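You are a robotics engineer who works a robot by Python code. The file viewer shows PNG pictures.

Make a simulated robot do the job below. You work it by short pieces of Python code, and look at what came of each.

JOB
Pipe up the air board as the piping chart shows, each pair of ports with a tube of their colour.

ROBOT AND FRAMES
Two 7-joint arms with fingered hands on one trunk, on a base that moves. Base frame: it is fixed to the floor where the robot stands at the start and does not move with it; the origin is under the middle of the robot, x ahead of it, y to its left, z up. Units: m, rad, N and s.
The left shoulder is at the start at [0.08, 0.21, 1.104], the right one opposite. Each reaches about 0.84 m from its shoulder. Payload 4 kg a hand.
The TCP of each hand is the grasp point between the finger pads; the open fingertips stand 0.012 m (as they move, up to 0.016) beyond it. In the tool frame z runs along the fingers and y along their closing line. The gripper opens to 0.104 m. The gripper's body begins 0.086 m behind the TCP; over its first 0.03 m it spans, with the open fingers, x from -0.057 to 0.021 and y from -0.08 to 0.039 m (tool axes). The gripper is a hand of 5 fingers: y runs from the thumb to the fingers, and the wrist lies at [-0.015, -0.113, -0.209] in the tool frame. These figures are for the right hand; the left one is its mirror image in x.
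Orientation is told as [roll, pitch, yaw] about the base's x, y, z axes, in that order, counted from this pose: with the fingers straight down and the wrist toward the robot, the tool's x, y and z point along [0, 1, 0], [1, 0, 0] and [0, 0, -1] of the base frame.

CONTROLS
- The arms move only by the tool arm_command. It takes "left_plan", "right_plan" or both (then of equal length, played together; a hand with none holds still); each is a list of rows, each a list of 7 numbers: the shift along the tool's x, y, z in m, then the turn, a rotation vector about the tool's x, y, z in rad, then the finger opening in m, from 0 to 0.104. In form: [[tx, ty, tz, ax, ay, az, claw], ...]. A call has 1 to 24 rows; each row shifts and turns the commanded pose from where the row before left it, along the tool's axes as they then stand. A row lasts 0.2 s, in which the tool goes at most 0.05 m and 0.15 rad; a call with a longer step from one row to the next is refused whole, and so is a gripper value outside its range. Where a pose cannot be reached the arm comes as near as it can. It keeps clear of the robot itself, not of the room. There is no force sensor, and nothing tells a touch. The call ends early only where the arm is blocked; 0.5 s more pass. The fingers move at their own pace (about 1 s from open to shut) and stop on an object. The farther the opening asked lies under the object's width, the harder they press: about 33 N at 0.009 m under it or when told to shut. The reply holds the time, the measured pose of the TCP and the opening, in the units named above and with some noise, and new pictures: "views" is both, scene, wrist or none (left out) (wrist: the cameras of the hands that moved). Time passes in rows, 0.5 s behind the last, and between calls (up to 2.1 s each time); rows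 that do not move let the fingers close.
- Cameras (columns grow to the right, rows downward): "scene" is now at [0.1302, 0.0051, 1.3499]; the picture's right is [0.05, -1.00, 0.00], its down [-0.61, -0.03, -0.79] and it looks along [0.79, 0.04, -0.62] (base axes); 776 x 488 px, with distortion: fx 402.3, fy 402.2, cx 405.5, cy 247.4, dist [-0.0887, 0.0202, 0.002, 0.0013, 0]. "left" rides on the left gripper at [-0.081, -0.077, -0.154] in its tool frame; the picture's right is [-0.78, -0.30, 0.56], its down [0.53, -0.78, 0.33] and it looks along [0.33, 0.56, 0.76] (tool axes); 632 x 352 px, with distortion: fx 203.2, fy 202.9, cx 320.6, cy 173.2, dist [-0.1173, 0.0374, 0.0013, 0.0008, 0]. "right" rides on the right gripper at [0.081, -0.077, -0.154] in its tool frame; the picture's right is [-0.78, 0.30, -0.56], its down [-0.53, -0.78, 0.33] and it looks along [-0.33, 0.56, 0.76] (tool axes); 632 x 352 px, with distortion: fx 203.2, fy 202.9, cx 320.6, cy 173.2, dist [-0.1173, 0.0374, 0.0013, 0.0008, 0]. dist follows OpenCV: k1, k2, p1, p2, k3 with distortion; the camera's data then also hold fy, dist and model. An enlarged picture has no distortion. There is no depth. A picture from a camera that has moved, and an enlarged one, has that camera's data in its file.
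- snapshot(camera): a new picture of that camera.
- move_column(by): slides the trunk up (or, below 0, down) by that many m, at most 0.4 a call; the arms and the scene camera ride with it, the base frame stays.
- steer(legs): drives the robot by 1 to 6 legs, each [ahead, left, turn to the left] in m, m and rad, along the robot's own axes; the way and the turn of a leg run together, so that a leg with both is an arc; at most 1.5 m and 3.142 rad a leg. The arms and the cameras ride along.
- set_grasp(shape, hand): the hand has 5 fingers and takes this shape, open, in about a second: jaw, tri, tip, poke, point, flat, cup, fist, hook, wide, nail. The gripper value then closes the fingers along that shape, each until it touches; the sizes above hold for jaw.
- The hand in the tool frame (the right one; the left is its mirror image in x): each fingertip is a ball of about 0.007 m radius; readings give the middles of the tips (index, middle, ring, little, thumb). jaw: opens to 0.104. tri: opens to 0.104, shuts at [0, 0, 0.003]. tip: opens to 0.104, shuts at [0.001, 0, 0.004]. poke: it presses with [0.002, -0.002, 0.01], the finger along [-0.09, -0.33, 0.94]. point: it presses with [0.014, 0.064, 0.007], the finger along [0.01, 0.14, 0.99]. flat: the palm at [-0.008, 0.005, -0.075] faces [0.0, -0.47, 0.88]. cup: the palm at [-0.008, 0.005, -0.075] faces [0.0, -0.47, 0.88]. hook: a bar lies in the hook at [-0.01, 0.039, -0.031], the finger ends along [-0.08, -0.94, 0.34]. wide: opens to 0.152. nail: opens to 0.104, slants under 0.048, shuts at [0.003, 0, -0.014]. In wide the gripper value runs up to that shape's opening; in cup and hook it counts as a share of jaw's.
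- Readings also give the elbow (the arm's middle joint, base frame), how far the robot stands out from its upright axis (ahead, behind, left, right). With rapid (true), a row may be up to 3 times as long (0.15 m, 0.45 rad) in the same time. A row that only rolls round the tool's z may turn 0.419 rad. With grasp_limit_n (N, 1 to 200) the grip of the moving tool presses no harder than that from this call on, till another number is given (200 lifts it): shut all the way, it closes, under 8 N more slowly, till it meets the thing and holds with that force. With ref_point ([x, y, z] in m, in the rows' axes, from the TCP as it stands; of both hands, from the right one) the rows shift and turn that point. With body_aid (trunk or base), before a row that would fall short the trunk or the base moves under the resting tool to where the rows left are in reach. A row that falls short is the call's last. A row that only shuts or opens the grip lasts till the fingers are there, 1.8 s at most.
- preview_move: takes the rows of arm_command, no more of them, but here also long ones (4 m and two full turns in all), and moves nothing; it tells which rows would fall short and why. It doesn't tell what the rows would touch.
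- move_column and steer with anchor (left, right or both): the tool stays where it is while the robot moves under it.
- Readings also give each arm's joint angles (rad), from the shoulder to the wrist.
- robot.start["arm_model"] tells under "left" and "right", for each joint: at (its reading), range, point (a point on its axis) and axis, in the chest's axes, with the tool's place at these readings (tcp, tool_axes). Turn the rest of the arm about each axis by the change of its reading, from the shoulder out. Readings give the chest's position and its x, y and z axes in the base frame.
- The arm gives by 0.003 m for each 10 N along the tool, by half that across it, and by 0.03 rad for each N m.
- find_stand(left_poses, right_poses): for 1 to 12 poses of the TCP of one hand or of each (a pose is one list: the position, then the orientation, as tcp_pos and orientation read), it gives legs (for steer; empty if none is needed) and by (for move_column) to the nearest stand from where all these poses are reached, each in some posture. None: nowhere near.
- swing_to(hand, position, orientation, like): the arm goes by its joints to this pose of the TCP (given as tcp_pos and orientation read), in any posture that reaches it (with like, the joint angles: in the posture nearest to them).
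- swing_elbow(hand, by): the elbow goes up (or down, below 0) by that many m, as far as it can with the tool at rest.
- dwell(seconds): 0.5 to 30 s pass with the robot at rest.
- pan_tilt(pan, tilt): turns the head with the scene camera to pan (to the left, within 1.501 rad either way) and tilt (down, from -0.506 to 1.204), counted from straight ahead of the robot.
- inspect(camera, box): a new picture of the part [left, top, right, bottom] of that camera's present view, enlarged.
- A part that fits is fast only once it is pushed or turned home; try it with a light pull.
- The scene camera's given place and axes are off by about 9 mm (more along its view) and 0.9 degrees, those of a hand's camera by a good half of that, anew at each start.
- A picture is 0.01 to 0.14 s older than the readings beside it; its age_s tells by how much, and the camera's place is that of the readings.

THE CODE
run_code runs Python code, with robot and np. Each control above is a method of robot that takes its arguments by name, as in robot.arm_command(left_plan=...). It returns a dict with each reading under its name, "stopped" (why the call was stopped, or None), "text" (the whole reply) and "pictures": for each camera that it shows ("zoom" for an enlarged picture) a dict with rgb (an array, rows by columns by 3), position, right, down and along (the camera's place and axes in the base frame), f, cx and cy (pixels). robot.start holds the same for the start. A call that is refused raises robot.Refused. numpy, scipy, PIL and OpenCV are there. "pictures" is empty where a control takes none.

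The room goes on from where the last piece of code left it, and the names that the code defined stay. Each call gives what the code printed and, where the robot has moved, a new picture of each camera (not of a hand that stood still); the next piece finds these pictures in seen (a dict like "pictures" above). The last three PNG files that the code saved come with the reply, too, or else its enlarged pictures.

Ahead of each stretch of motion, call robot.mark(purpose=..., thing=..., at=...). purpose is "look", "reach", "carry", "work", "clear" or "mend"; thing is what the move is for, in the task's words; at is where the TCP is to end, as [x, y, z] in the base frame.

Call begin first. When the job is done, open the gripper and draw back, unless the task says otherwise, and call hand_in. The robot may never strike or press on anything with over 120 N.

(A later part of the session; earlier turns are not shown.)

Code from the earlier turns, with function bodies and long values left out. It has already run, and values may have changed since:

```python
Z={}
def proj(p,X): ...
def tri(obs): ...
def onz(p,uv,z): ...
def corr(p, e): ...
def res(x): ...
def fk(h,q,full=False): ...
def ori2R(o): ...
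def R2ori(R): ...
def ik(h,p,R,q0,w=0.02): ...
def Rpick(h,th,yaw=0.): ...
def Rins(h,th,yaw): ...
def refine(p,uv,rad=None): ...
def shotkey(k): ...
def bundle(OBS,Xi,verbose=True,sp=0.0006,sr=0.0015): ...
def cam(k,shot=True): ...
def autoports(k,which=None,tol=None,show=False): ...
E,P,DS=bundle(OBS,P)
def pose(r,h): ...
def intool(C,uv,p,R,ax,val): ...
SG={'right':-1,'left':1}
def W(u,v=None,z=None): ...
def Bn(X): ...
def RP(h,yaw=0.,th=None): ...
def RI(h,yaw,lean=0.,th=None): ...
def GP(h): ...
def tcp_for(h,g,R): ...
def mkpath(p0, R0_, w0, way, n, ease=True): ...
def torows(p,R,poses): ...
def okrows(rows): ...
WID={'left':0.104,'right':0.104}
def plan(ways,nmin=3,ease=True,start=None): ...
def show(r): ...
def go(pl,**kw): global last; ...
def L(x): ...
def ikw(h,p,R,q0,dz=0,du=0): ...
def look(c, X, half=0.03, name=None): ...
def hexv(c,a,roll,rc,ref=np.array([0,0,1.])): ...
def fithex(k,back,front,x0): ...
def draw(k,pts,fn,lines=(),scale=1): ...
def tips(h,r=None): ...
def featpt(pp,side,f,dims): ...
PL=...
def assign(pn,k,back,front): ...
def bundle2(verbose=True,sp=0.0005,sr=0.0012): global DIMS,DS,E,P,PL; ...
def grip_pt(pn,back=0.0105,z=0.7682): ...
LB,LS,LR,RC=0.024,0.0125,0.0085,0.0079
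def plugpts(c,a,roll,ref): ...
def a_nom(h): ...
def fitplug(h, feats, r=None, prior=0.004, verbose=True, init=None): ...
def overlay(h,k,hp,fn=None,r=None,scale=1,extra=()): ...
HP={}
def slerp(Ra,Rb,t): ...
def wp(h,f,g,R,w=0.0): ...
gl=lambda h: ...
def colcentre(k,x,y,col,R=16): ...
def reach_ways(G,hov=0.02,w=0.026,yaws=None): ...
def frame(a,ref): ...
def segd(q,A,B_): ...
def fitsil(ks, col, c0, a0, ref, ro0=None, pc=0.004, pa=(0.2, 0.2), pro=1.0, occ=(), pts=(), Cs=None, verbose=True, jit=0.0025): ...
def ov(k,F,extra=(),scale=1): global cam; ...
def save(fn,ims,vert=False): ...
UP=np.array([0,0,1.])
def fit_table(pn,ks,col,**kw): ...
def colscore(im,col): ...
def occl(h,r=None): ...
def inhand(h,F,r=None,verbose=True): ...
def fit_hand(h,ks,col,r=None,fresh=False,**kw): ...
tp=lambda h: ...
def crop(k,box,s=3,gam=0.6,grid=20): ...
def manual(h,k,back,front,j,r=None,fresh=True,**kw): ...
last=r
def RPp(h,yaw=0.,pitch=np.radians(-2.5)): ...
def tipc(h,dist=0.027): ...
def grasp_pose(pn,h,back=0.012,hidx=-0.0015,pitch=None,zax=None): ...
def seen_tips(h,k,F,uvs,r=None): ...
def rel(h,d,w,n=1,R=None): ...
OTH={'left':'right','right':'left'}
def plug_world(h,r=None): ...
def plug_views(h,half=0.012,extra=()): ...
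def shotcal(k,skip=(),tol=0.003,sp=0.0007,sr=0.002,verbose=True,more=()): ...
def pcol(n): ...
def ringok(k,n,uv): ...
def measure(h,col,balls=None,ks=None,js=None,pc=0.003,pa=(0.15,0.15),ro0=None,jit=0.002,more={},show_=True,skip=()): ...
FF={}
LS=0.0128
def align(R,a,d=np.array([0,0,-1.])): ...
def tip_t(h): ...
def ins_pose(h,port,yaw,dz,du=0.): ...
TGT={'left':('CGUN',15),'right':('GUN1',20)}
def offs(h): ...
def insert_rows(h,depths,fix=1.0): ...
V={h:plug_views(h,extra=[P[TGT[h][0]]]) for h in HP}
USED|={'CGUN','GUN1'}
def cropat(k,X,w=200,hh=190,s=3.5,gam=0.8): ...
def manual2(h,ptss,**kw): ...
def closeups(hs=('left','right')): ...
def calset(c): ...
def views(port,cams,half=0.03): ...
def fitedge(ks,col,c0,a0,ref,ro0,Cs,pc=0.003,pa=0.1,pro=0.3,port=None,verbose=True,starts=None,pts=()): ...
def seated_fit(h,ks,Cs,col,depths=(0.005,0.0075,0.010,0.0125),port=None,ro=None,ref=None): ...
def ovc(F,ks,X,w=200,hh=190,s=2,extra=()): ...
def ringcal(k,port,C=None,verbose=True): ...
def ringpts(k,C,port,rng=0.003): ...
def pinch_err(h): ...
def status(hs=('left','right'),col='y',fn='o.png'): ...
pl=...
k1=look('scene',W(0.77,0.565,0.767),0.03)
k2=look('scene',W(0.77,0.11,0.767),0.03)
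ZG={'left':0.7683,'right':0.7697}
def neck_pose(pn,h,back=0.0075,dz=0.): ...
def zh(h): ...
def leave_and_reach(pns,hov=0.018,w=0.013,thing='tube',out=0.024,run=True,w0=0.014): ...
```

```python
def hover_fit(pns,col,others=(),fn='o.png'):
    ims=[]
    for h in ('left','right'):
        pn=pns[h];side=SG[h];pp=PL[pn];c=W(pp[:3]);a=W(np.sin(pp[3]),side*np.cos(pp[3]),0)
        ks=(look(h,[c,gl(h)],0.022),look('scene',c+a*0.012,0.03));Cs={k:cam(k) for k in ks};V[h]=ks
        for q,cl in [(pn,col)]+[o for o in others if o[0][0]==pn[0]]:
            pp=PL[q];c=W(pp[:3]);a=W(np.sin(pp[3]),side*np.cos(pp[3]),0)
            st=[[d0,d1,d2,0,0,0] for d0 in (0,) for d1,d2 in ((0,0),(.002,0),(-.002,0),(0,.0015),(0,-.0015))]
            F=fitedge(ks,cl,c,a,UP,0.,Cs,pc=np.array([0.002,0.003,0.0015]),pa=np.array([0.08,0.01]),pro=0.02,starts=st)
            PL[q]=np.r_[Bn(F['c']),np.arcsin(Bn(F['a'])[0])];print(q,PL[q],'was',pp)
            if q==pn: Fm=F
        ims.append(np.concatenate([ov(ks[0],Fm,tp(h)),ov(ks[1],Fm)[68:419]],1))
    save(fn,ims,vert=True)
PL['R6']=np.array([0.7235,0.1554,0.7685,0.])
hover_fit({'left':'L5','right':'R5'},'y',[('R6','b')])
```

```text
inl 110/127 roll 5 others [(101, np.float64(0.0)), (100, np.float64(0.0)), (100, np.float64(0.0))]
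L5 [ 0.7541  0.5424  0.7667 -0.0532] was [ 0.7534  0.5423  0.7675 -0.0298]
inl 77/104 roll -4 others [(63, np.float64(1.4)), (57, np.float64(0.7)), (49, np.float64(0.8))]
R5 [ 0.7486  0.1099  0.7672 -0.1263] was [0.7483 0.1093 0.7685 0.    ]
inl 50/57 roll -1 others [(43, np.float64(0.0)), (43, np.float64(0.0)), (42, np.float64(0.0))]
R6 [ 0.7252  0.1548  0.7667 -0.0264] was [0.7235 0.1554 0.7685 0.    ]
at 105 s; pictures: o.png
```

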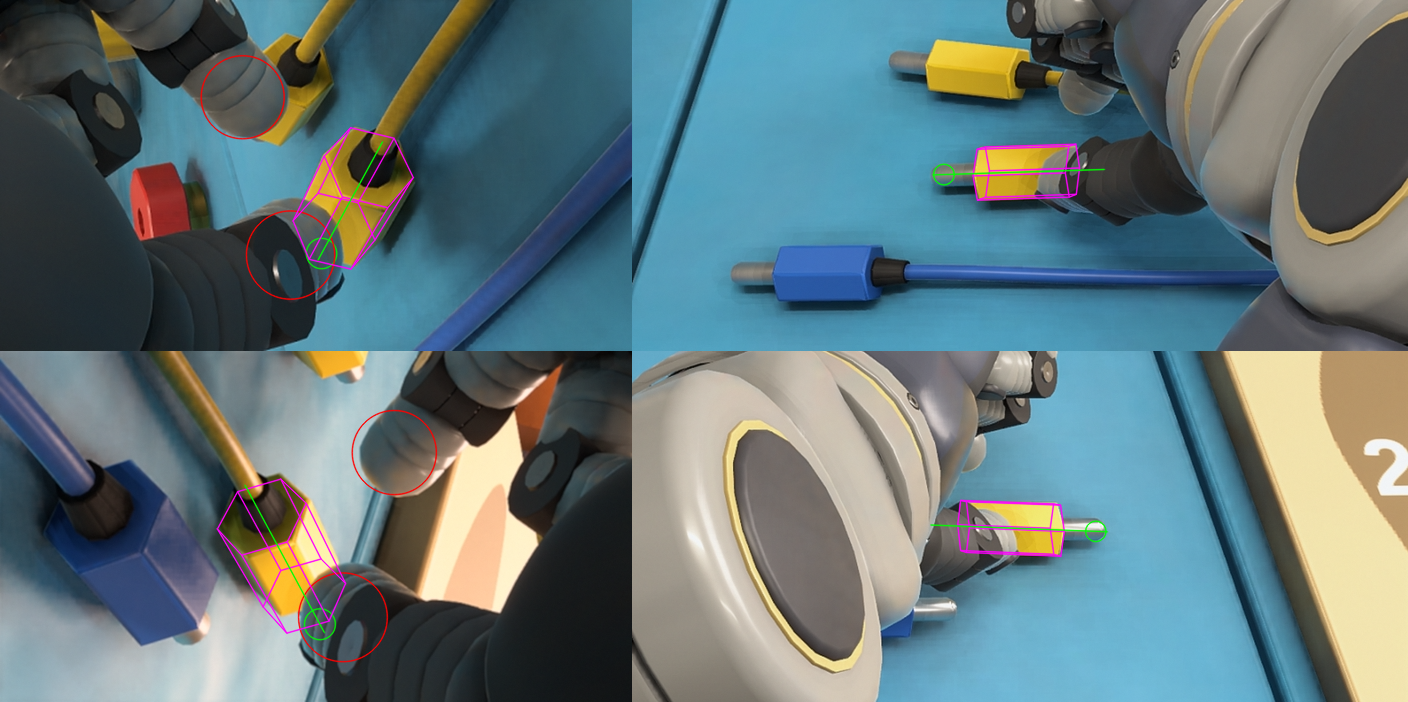

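```python
def hover_fit(pns,col,fn='o.png',new=True,scene=True):
    ims=[]
    for h in ('left','right'):
        pn=pns[h];side=SG[h];pp=PL[pn].copy();c=W(pp[:3]);a=W(np.sin(pp[3]),side*np.cos(pp[3]),0)
        if new: V[h]=(look(h,[c,gl(h)],0.022),look('scene',c+a*0.012,0.03))
        ks=V[h];Cs={k:cam(k) for k in ks};c[2]=0.7675
        if scene:
            st=[[d0,d1,0,0,0,0] for d0 in (-.002,0,.002) for d1 in (-.002,0,.002)]
            Fs=fitedge(ks[1:],col,c,a,UP,0.,Cs,pc=np.array([0.003,0.003,0.0001]),pa=np.array([0.06,0.003]),pro=0.01,starts=st)
        else: Fs=dict(c=c,a=a,ro=0,ref=UP,Cs=Cs)
        st=[[0,d1,d2,0,0,0] for d1 in (-.002,0,.002) for d2 in (-.0015,0,.0015)]
        F=fitedge(ks[:1],col,Fs['c'],Fs['a'],UP,0.,Cs,pc=np.array([0.0006,0.003,0.002]),pa=np.array([0.015,0.01]),pro=0.02,starts=st)
        PL[pn]=np.r_[Bn(F['c']),np.arcsin(Bn(Fs['a'])[0])];PL[pn][1]=Bn(Fs['c'])[1];print(pn,PL[pn],'scene',Bn(Fs['c']),'was',pp)
        ims.append(np.concatenate([ov(ks[0],F,tp(h)),ov(ks[1],Fs)[68:419]],1))
    save(fn,ims,vert=True)
PL['R5']=np.array([0.7483,0.1093,0.7685,0.])
hover_fit({'left':'L5','right':'R5'},'y',new=False)
```

```text
inl 72/73 roll 5 others [(66, np.float64(0.0)), (66, np.float64(0.0)), (55, np.float64(0.4))]
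inl 35/53 roll 1 others [(32, np.float64(0.2)), (32, np.float64(0.1)), (31, np.float64(0.1))]
L5 [ 0.7543  0.5422  0.7665 -0.0273] scene [0.7536 0.5422 0.7675] was [ 0.7541  0.5424  0.7667 -0.0532]
inl 56/66 roll -5 others [(51, np.float64(0.0)), (51, np.float64(0.0)), (51, np.float64(0.0))]
inl 40/51 roll -2 others [(31, np.float64(0.6)), (31, np.float64(0.7)), (31, np.float64(0.5))]
R5 [ 0.7499  0.1099  0.7666 -0.0161] scene [0.7478 0.1099 0.7675] was [0.7483 0.1093 0.7685 0.    ]
at 105 s; pictures: o.png
```

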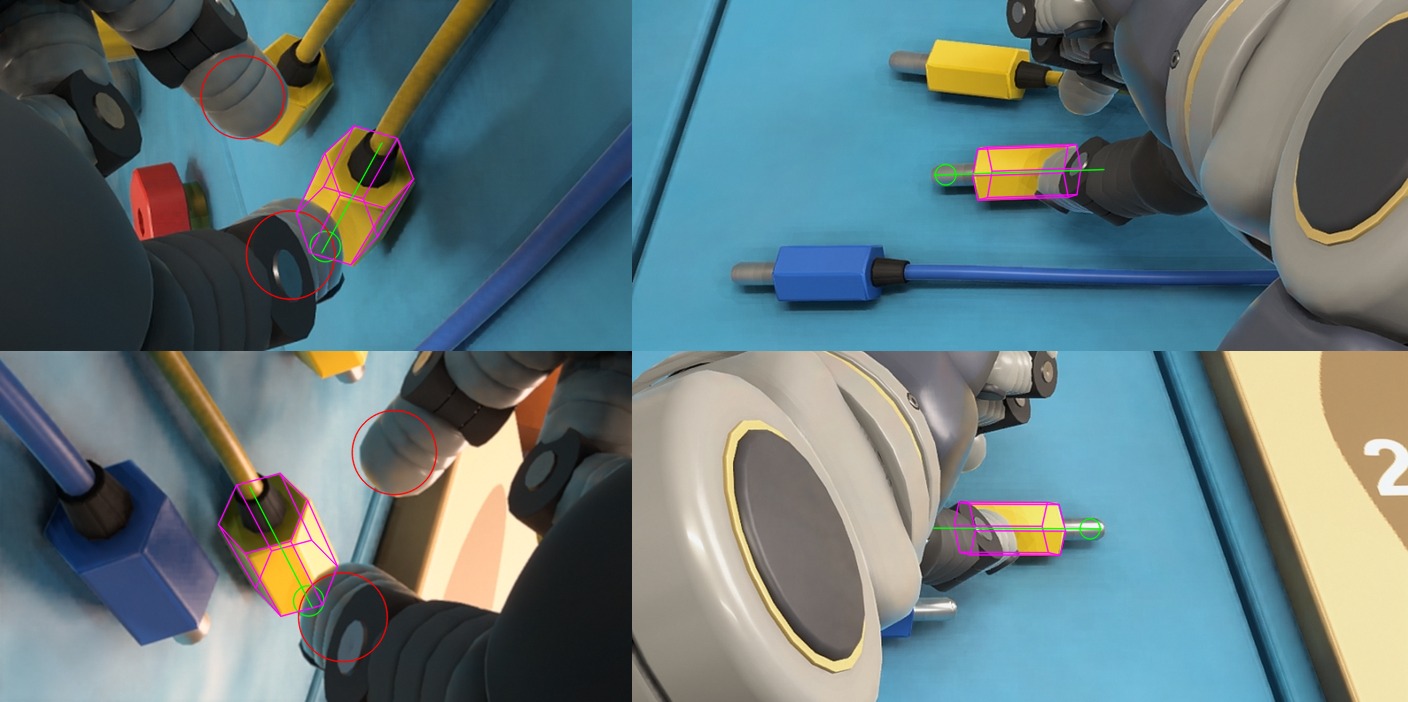

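```python
def grasp_lift(pns,col,thing,dest,w=0.011,dz=0.0008,back=0.0075,lift=True,pitch={}):
    ways={};gs={}
    for h in ('left','right'):
        pp=PL[pns[h]];side=SG[h];R=RPp(h,-side*pp[3],np.radians(pitch.get(h,-1)))
        g=W(pp[:3])-back*W(np.sin(pp[3]),side*np.cos(pp[3]),0)+[0,0,dz];gs[h]=g
        ways[h]=[wp(h,0.45,g+[0,0,0.010],slerp(pose(last,h)[1],R,0.9),w),wp(h,1.0,g,R,w)]
    pl=plan(ways,nmin=4)
    for k in pl: pl[k]+=[[0,0,0,0,0,0,0.0]]*2
    robot.mark(purpose='reach',thing=thing,at=L(ways['right'][-1][1]))
    r=go(pl,grasp_limit_n=5)
    for h in gs: print(h,'off target mm',(Bn(gl(h)-gs[h])*1000).round(1))
    grasp_view(pns)
def grasp_view(pns):
    ims=[]
    for h in ('left','right'):
        a=look(h,gl(h),0.028);b=look('scene',gl(h)+W(0,SG[h]*0.012,0),0.03);V[h]=(a,b)
        ims.append(np.concatenate([Z[a]['rgb'],Z[b]['rgb'][68:419]],1))
    save('o.png',ims,vert=True)
grasp_lift({'left':'L5','right':'R5'},'y','yellow tube for B GUN and GUN 3',None)
```

```text
t 107.4 stopped None
left pinch [0.7529 0.5323 0.7687] ori [44.  -0.9  1.4] w 0.0001 q [-0.607, 0.187, 0.026, 1.751, -0.939, -1.595, 0.143] tips [-0.0009, 0.0057, 0.004] [-0.001, -0.0091, 0.0044]
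right pinch [0.7485 0.1202 0.7685] ori [-44.1  -1.1  -0.8] w 0.0 q [-0.586, 0.079, 0.169, 1.864, -0.885, -1.47, 0.038] tips [0.001, 0.0085, 0.0048] [0.0006, -0.0066, 0.003]
chest [0.3038 0.353  1.103 ]
left off target mm [-1.6 -2.4  1.4]
right off target mm [-1.5  2.7  1.1]
at 107 s; pictures: scene, right, left, o.png
```

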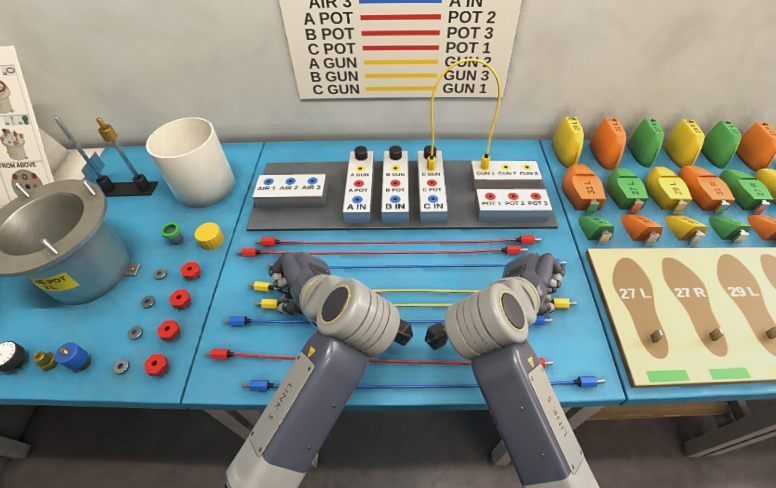

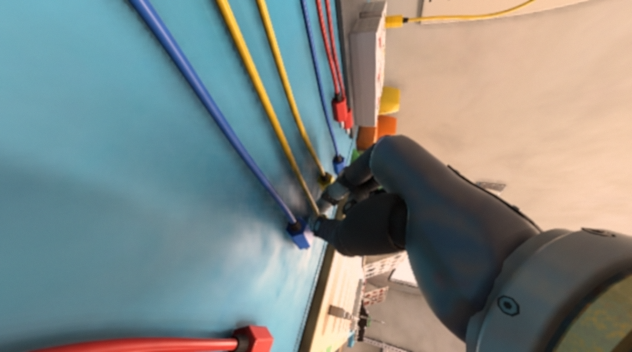

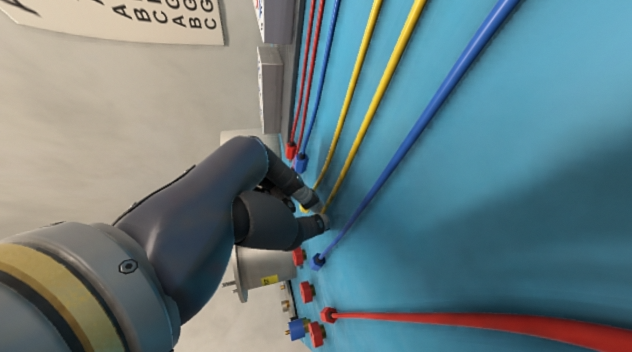

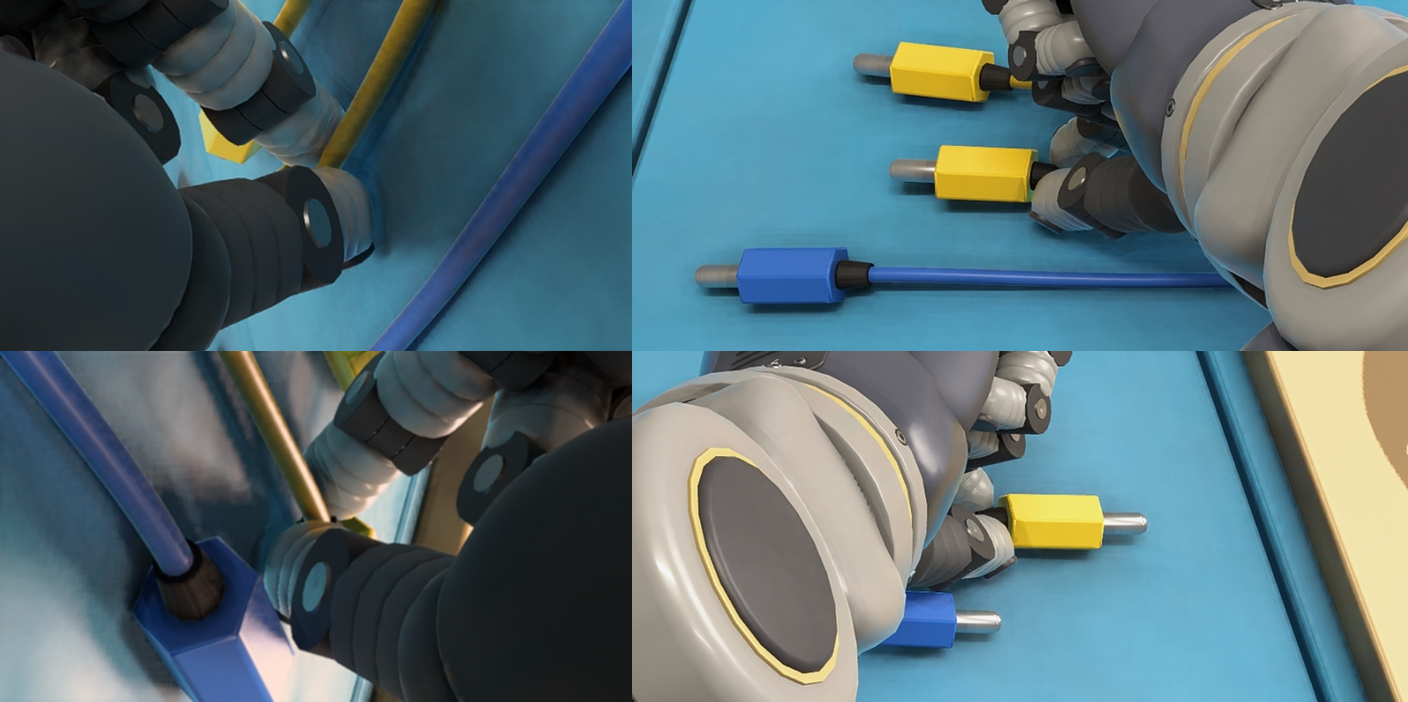

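```python
def lift(thing):
    pl={h+'_plan':rel(h,[0,-SG[h]*0.0005,0.004],0.0)+rel(h,[0,-SG[h]*0.004,0.018],0.0,3) for h in ('left','right')}
    robot.mark(purpose='carry',thing=thing,at=L(np.array(last['right_tcp_pos'])+[0,0,0.022]))
    go(pl);grasp_view(None)
lift('yellow tube to B GUN and GUN 3')
```

```text
t 108.5 stopped None
left pinch [0.7561 0.5307 0.7892] ori [44.  -0.9  1.4] w 0.0001 q [-0.609, 0.223, 0.021, 1.785, -0.944, -1.641, 0.087] tips [-0.0021, 0.0063, 0.0046] [-0.001, -0.0091, 0.0044]
right pinch [0.7481 0.1236 0.788 ] ori [-44.   -0.9  -0.9] w 0.0012 q [-0.588, 0.119, 0.162, 1.901, -0.888, -1.527, -0.016] tips [0.0015, 0.0085, 0.0043] [0.0, -0.0075, 0.0032]
chest [0.3043 0.3529 1.103 ]
at 109 s; pictures: scene, right, left, o.png
```

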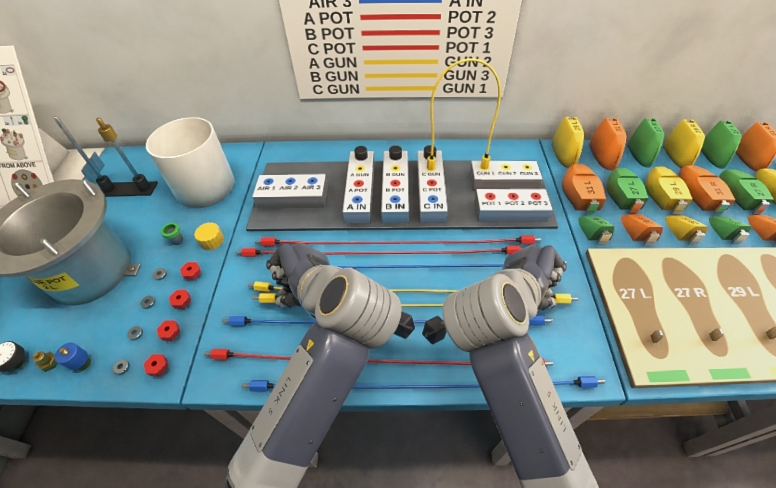

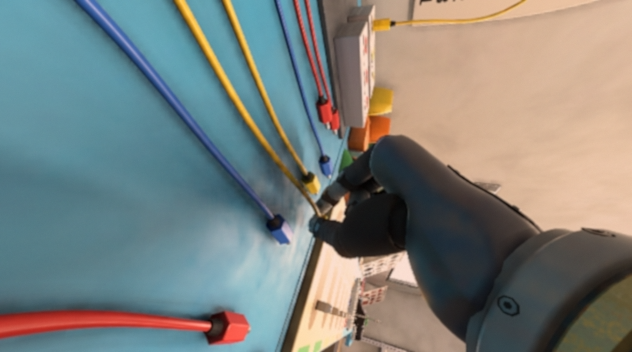

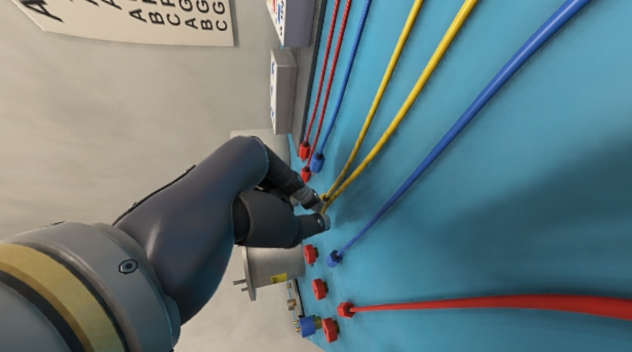

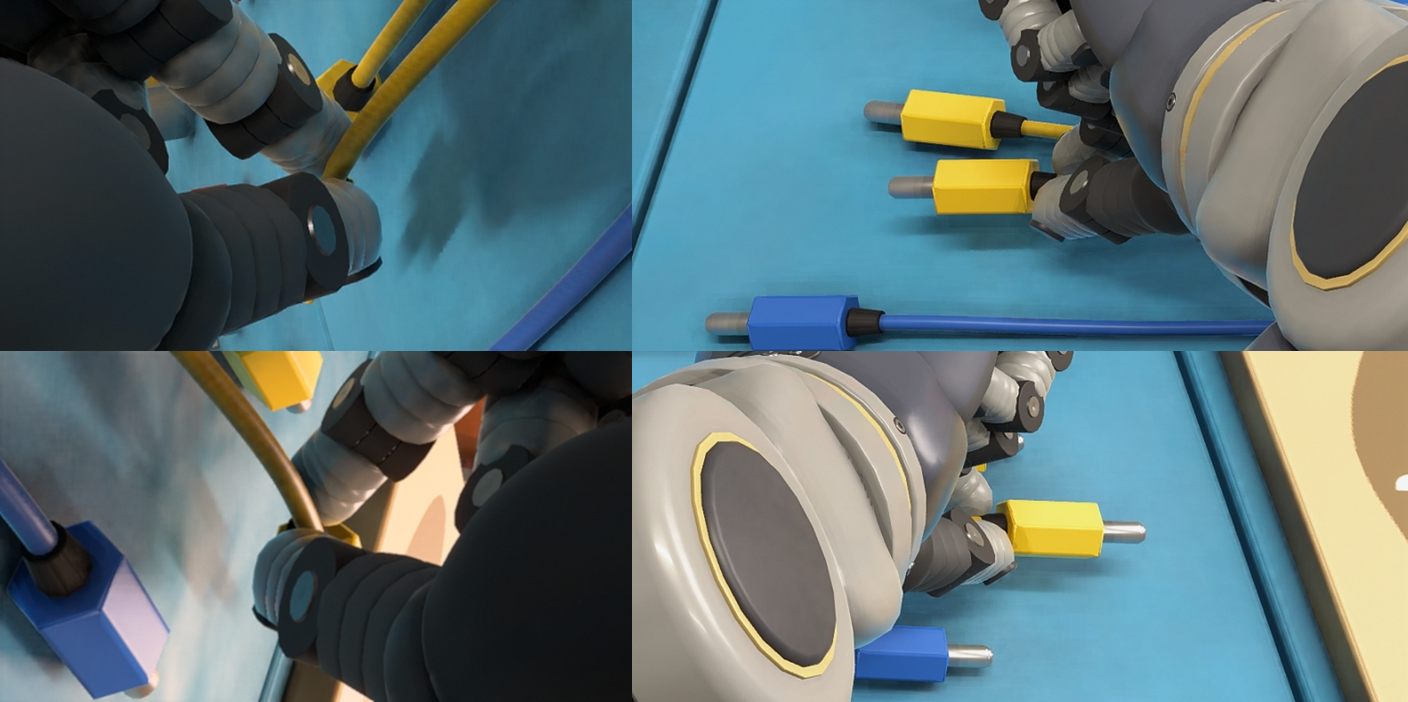

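```python
def nominal(h,back=0.009):
    a=a_nom(h);up=np.cross([0,1.,0],a)*SG[h];HP[h]=(GP(h)+a*back-up*0.0025,a,0.05)
def carry(thing,hov=0.009,back=0.009,run=True,zmid=0.872):
    ways={}
    for h in ('left','right'):
        nominal(h,back);p1,R1=ins_pose(h,*TGT[h],hov);p0,R0c=pose(last,h);g0=Bn(gl(h));g1=Bn(p1+R1@GP(h))
        ga=np.array([g0[0]+0.25*(g1[0]-g0[0]),g0[1]+0.3*(g1[1]-g0[1])-SG[h]*0.015,zmid]);gb=np.array([g1[0]-0.04,g1[1]+SG[h]*0.004,g1[2]+0.028])
        ways[h]=[wp(h,0.36,W(ga),slerp(R0c,R1,0.42)),wp(h,0.8,W(gb),slerp(R0c,R1,0.95)),(1.0,p1,R1,0.)]
    pl=plan(ways,nmin=14)
    t=robot.preview_move(**pl)['text'];print(len(pl['left_plan']),t[:t.find('left fingertips')])
    if not run or not t.startswith('every'): return pl
    robot.mark(purpose='carry',thing=thing,at=L(ways['right'][-1][1]))
    return go(pl)
def hover_measure(col,hs=('left','right'),new=True,wide=True,cams=None,pts={}):
    ims=[]
    for h in hs:
        port=TGT[h][0];c,a=plug_world(h);X=(c+P[port])/2
        if new: V[h]=tuple(look(cm,X,0.025 if cm=='scene' else 0.034) for cm in (cams or ('scene',OTH[h])))
        ks=V[h];Cs={}
        for k in ks:
            C=shotcal(k,verbose=False,skip=[port],sp=0.0012,sr=0.003)
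            try: C=ringcal(k,port,C)
            except Exception as e: print('no ring in',k)
            Cs[k]=C
        ref=pose(last,h)[1]@(np.cross([0,1.,0],a_nom(h))*SG[h])
        F0=fitsil(ks,col,c,a,ref,ro0=HP[h][2],pro=0.3,occ=occl(h),Cs=Cs,pc=0.003,pa=(0.1,0.1),jit=0.0025 if wide else 0.001,verbose=False,pts=pts.get(h,()))
        st=[np.zeros(6)]+[np.eye(6)[i]*s*d for i,d in ((0,.0015),(1,.001),(2,.001),(5,.2)) for s in (-1,1)]
        F=fitedge(ks,col,F0['c'],F0['a'],ref,F0['ro'],Cs,pc=0.003,pa=0.08,starts=st,pts=pts.get(h,()))
        FF[h]=F;inhand(h,F);offs(h)
        ims.append(np.concatenate(ovc(F,ks,X,w=260,hh=240),1))
    save('o.png',ims,vert=True)
TGT={'left':('BGUN',15),'right':('GUN3',25)}
r=carry('yellow tube to B GUN and GUN 3',back=0.010)
hover_measure('y')
```

```text
20 every row is in reach

t 113.5 stopped None
left pinch [1.028  0.3595 0.8595] ori [-46.1   0.   14.9] w 0.0001 q [-0.421, 0.925, 0.571, 0.998, 0.108, -0.988, 0.363] tips [-0.0009, 0.0063, 0.0044] [-0.001, -0.0091, 0.0044]
right pinch [1.0346 0.0998 0.8591] ori [ 45.8   0.3 -24.9] w 0.0001 q [-0.068, 0.997, 0.824, 0.99, 0.131, -1.171, 0.017] tips [0.0015, 0.0085, 0.0043] [0.0, -0.0075, 0.0032]
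chest [0.3054 0.3535 1.1037]
s_230 ring pts 66 / 65 shift mm [-0.09 -0.24]
r_231 ring pts 74 / 72 shift mm [-0.27 -0.05]
inl 163/205 roll 2 others [(159, np.float64(0.0)), (154, np.float64(0.5)), (153, np.float64(0.6))]
left pivot 3.5 side -1.3 roll 2 tips (along,up,side) mm [[-8.7, 3.4, 8.2], [-8.4, 3.3, -7.2]]
  >> left BGUN tip offset mm [-5.59 -1.45 11.57] axis tilt deg [-2.1  3. ]
s_232 ring pts 74 / 72 shift mm [ 0.21 -0.24]
l_233 ring pts 74 / 72 shift mm [ 0.26 -0.17]
inl 156/177 roll 9 others [(154, np.float64(0.0)), (153, np.float64(0.0)), (152, np.float64(0.0))]
right pivot 1.4 side -0.2 roll 9 tips (along,up,side) mm [[-8.5, -0.2, 8.1], [-8.1, 1.6, -7.9]]
  >> right GUN3 tip offset mm [ 1.14 -3.08 11.9 ] axis tilt deg [-1.2 -1.3]
at 114 s; pictures: scene, right, left, o.png
```

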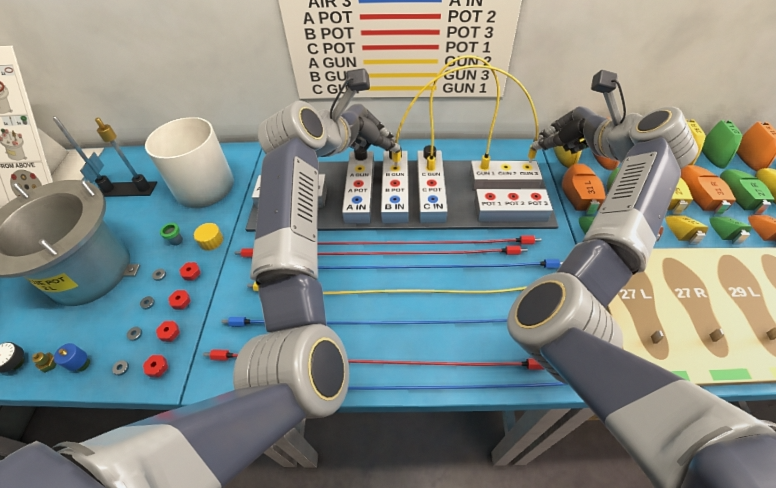

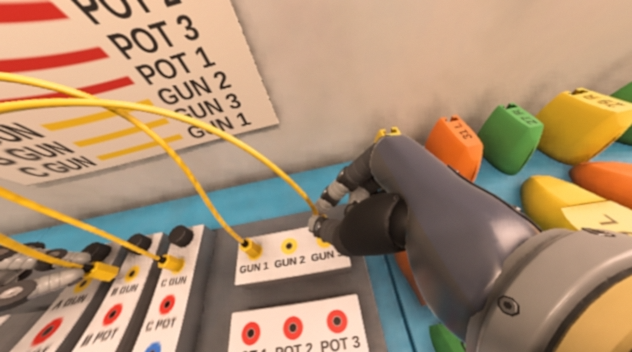

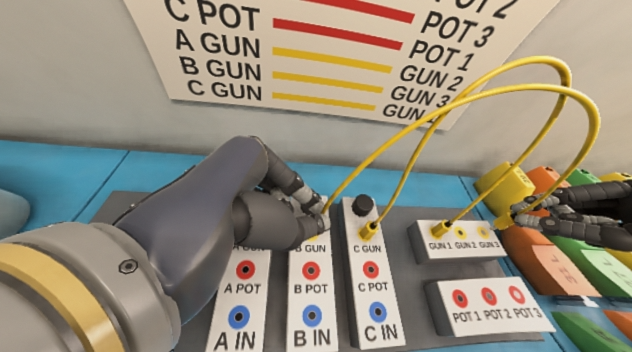

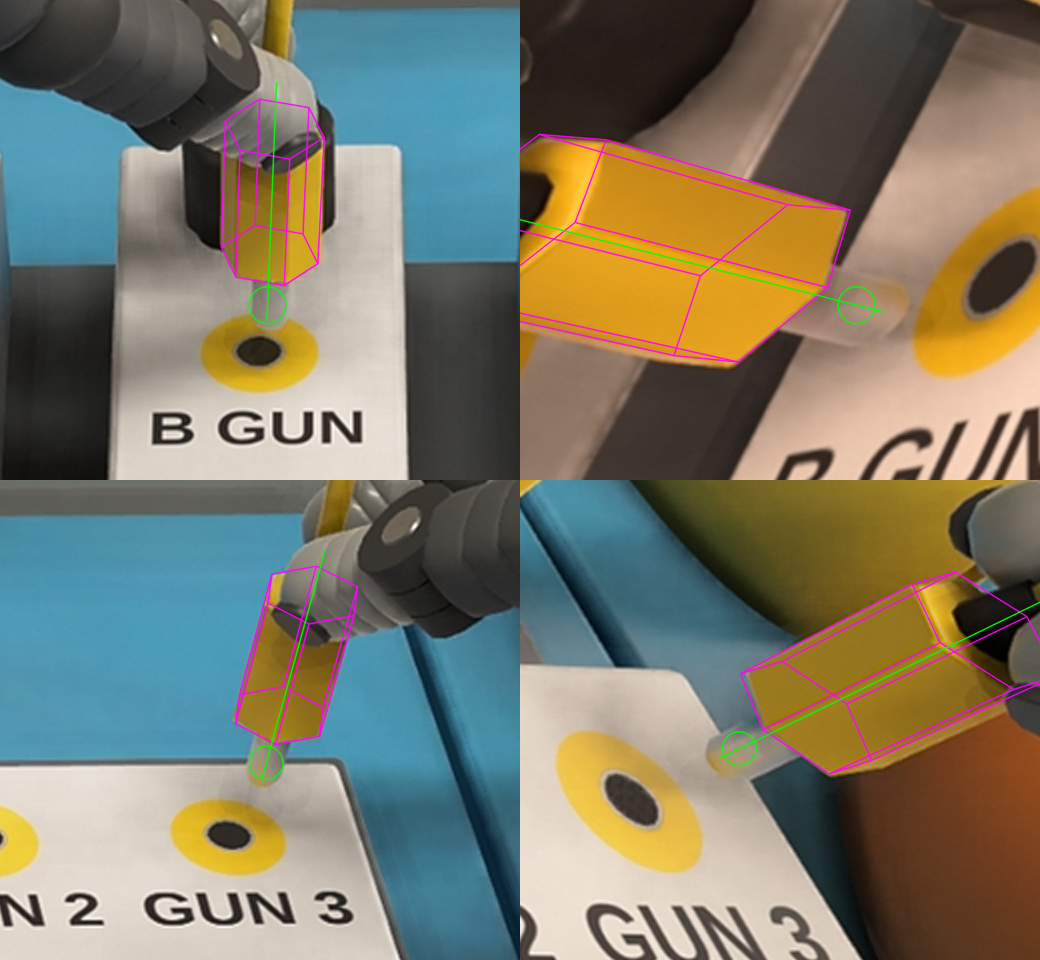

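```python
def approach(thing,col,h_end=0.003,hs=('left','right'),**kw):
    pl={}
    for h in hs:
        z=(FF[h]['c']+FF[h]['a']*(LB+LS)-P[TGT[h][0]])[2]
        rows=insert_rows(h,[-(z*0.75+h_end*.25),-(z*.35+h_end*.65),-h_end]);pl[h+'_plan']=rows
    robot.mark(purpose='carry',thing=thing,at=L(ins_pose(hs[-1],*TGT[hs[-1]],h_end)[0]))
    go(pl);hover_measure(col,hs=hs,wide=False,**kw)
approach('yellow tube to B GUN and GUN 3','y',h_end=0.004)
```

```text
t 114.4 stopped None
left pinch [1.0328 0.3647 0.8514] ori [-49.2  -1.4  14.9] w 0.0001 q [-0.405, 0.897, 0.595, 0.979, 0.202, -0.927, 0.295] tips [-0.0009, 0.0063, 0.0044] [-0.001, -0.0091, 0.0044]
right pinch [1.0328 0.1019 0.8525] ori [ 47.7  -0.2 -24.9] w 0.0001 q [-0.077, 0.97, 0.843, 1.0, 0.176, -1.154, -0.007] tips [0.0015, 0.0085, 0.0043] [0.0, -0.0075, 0.0032]
chest [0.3055 0.3535 1.1036]
s_234 ring pts 68 / 66 shift mm [-0.09 -0.22]
r_235 ring pts 66 / 64 shift mm [-0.46 -0.08]
inl 162/204 roll 3 others [(162, np.float64(0.0)), (160, np.float64(0.0)), (160, np.float64(0.0))]
left pivot 3.3 side -1.3 roll 3 tips (along,up,side) mm [[-8.4, 3.9, 8.4], [-8.1, 3.9, -7.0]]
  >> left BGUN tip offset mm [0.87 0.89 3.85] axis tilt deg [0.1 0.1]
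s_236 ring pts 67 / 66 shift mm [ 0.19 -0.32]
l_237 ring pts 68 / 67 shift mm [3.9  0.37]
inl 156/175 roll 3 others [(155, np.float64(0.0)), (155, np.float64(0.0)), (154, np.float64(0.0))]
right pivot 1.6 side -0.1 roll 3 tips (along,up,side) mm [[-7.5, -0.2, 9.2], [-7.1, 1.6, -6.8]]
  >> right GUN3 tip offset mm [-0.67  0.52  6.28] axis tilt deg [0.1 0.1]
at 114 s; pictures: scene, right, left, o.png
```

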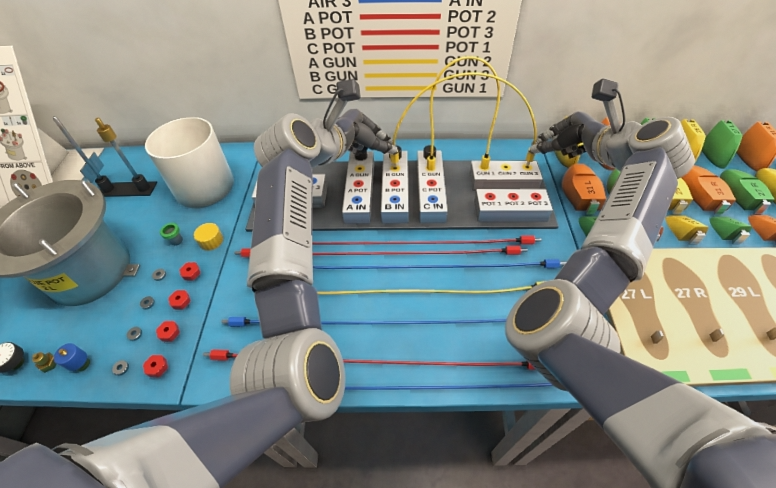

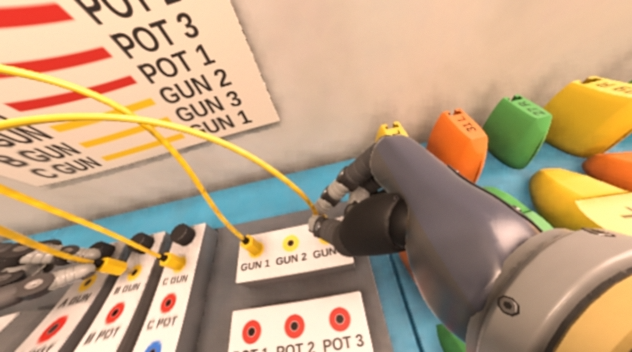

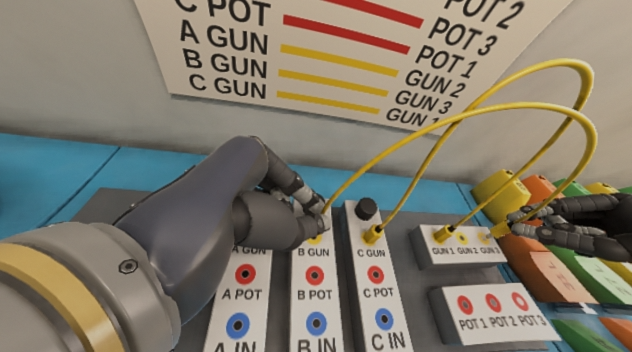

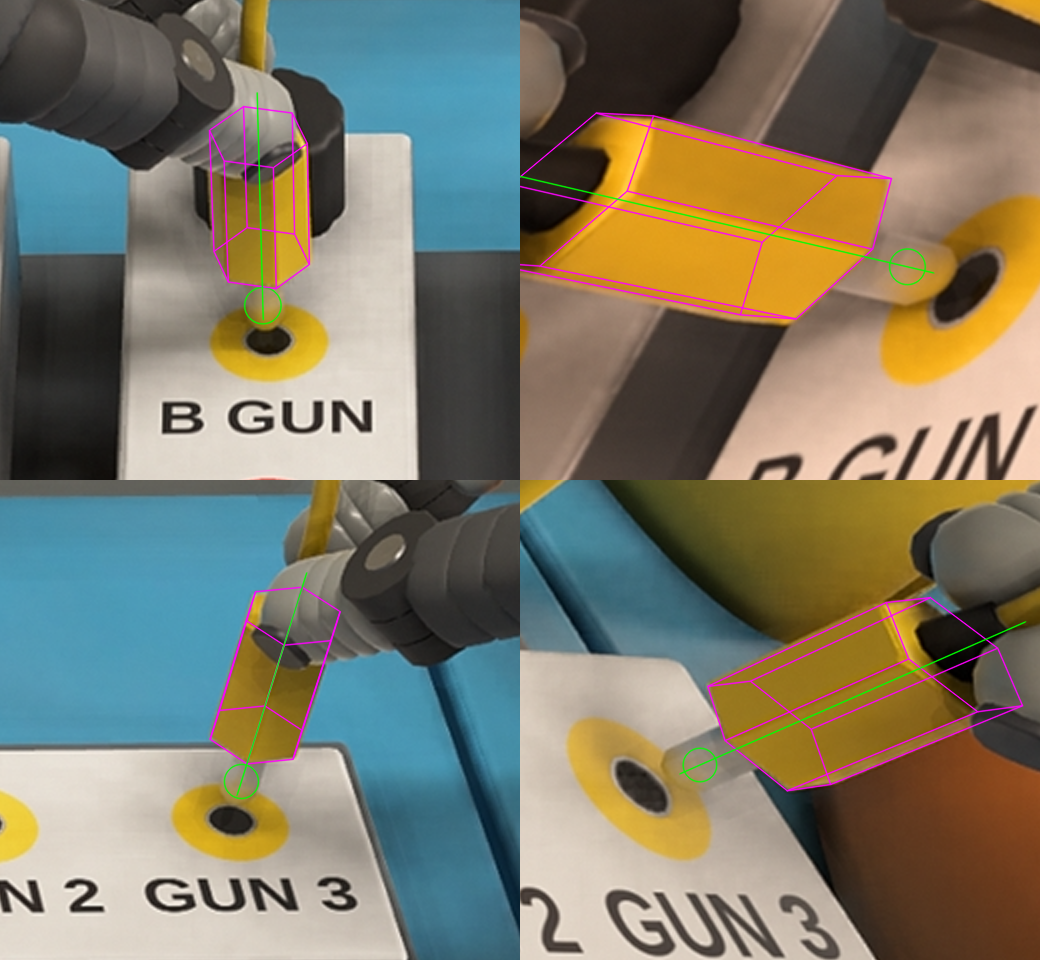

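```python
def entry_rows(h,depth=0.0065,w=0.005,ztouch=0.0345):
    p,R=pose(last,h);F=FF[h];t=F['c']+F['a']*(LB+LS);port=P[TGT[h][0]];z=(t-port)[2]
    R1=align(R,HP[h][1]);tt=R.T@(t-p)
    poses=[(port+[0,0,d]-R1@tt,R1,0.) for d in (min(z,0.004)*0.6,0.0,-0.0032,-depth)]
    ti,tb=tips(h);m=R.T@((ti+tb)/2-p)
    poses.append((poses[-1][0],R1,w))
    pc_=port+W(-0.0003,0.0005,0)-R1@m
    z0=(poses[-1][0]+R1@m-port)[2]
    print(h,'centring shift mm',(Bn(pc_-poses[-1][0])[:2]*1000).round(1),'pinch height',round(z0,4))
    poses+=[(pc_+[0,0,z0-0.0005],R1,w),(pc_+[0,0,ztouch],R1,w)]
    return torows(p,R,poses)
pl={h+'_plan':entry_rows(h) for h in TGT}
robot.mark(purpose='work',thing='yellow tube into B GUN and GUN 3',at=L(ins_pose('right',*TGT['right'],-LS)[0]))
r=go(pl);USED|={'BGUN','GUN3'};status()
```

```text
left centring shift mm [ 0.  -3.4] pinch height 0.0386
right centring shift mm [-1.1  1.7] pinch height 0.0376
t 116.9 stopped None
left pinch [1.0304 0.3597 0.8404] ori [-49.2  -1.4  14.9] w 0.0055 q [-0.414, 0.881, 0.597, 0.96, 0.213, -0.892, 0.286] tips [-0.0002, 0.0101, 0.0048] [-0.0015, -0.0096, 0.0027]
right pinch [1.0308 0.1017 0.8381] ori [ 47.7  -0.3 -24.9] w 0.0059 q [-0.075, 0.949, 0.85, 0.979, 0.197, -1.122, -0.03] tips [0.0012, 0.0102, 0.0038] [0.001, -0.012, 0.0023]
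chest [0.3052 0.3522 1.1036]
left pinch-port (read) mm [-0.5  0.7 38.3]
inl 144/166 roll 7 others [(142, np.float64(0.0)), (127, np.float64(2.8)), (121, np.float64(3.1))]
  >> BGUN gap mm 9.5 top leans (u,v) deg [ 0.  -4.2] tip off [-0.1  0.3]
right pinch-port (read) mm [-3.3 -0.5 36.7]
inl 129/177 roll -2 others [(126, np.float64(0.1)), (121, np.float64(0.9)), (115, np.float64(0.5))]
  >> GUN3 gap mm 8.7 top leans (u,v) deg [-1.6  4.1] tip off [-0.1  0.2]
at 117 s; pictures: scene, right, left, o.png
```

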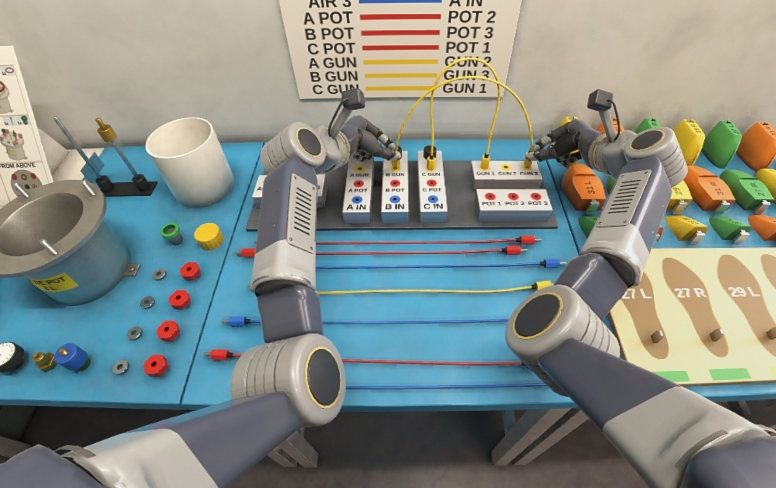

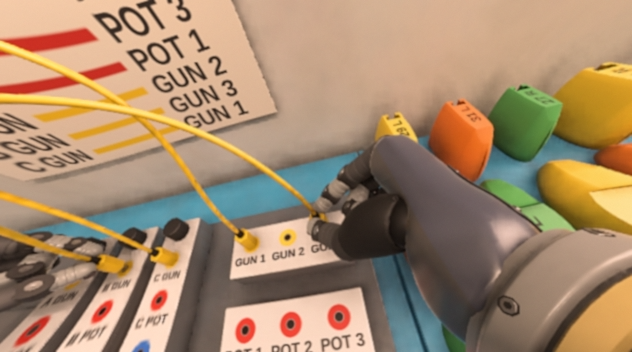

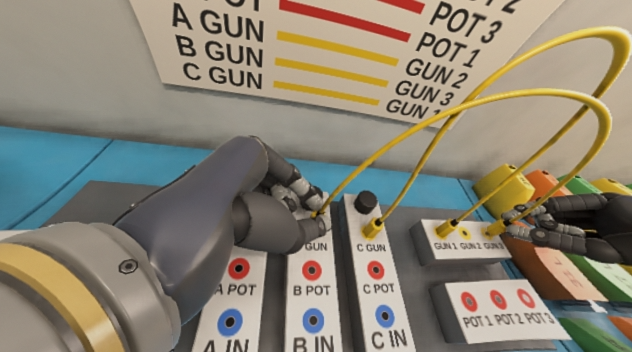

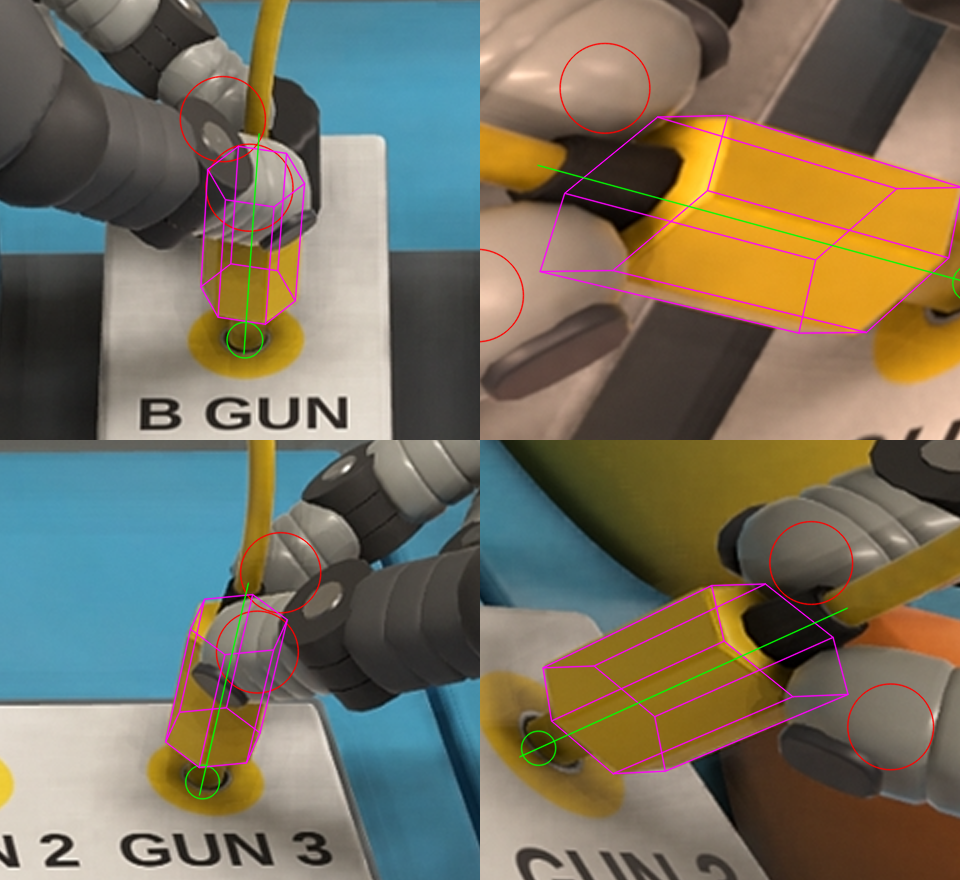

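```python
pl={'left_plan':rel('left',[-0.0005,0.0005,-0.017],0.005,6),'right_plan':rel('right',[0.0005,-0.0003,-0.0175],0.005,6)}
r=go(pl);status()
```

```text
t 118.6 stopped None
left pinch [1.0315 0.361  0.8287] ori [-50.   -1.7  15.2] w 0.0056 q [-0.405, 0.869, 0.6, 0.927, 0.246, -0.848, 0.257] tips [-0.0002, 0.0101, 0.0048] [-0.0021, -0.0108, 0.003]
right pinch [1.032  0.1003 0.8281] ori [ 48.1  -1.  -25.3] w 0.0075 q [-0.065, 0.937, 0.853, 0.944, 0.223, -1.082, -0.058] tips [0.0018, 0.0083, 0.0032] [0.002, -0.0097, 0.0018]
chest [0.3026 0.3527 1.1022]
left pinch-port (read) mm [ 0.1  1.6 26.8]
inl 139/155 roll 10 others [(135, np.float64(1.1)), (134, np.float64(1.0)), (118, np.float64(1.8))]
  >> BGUN gap mm 0.3 top leans (u,v) deg [ 1.1 -2.9] tip off [-0.2  0.7]
right pinch-port (read) mm [-1.9 -1.9 27.7]
inl 139/178 roll -1 others [(118, np.float64(0.4)), (118, np.float64(2.4)), (114, np.float64(2.4))]
  >> GUN3 gap mm 0.2 top leans (u,v) deg [-0.4  1.1] tip off [-0.2  0.4]
at 119 s; pictures: scene, right, left, o.png
```

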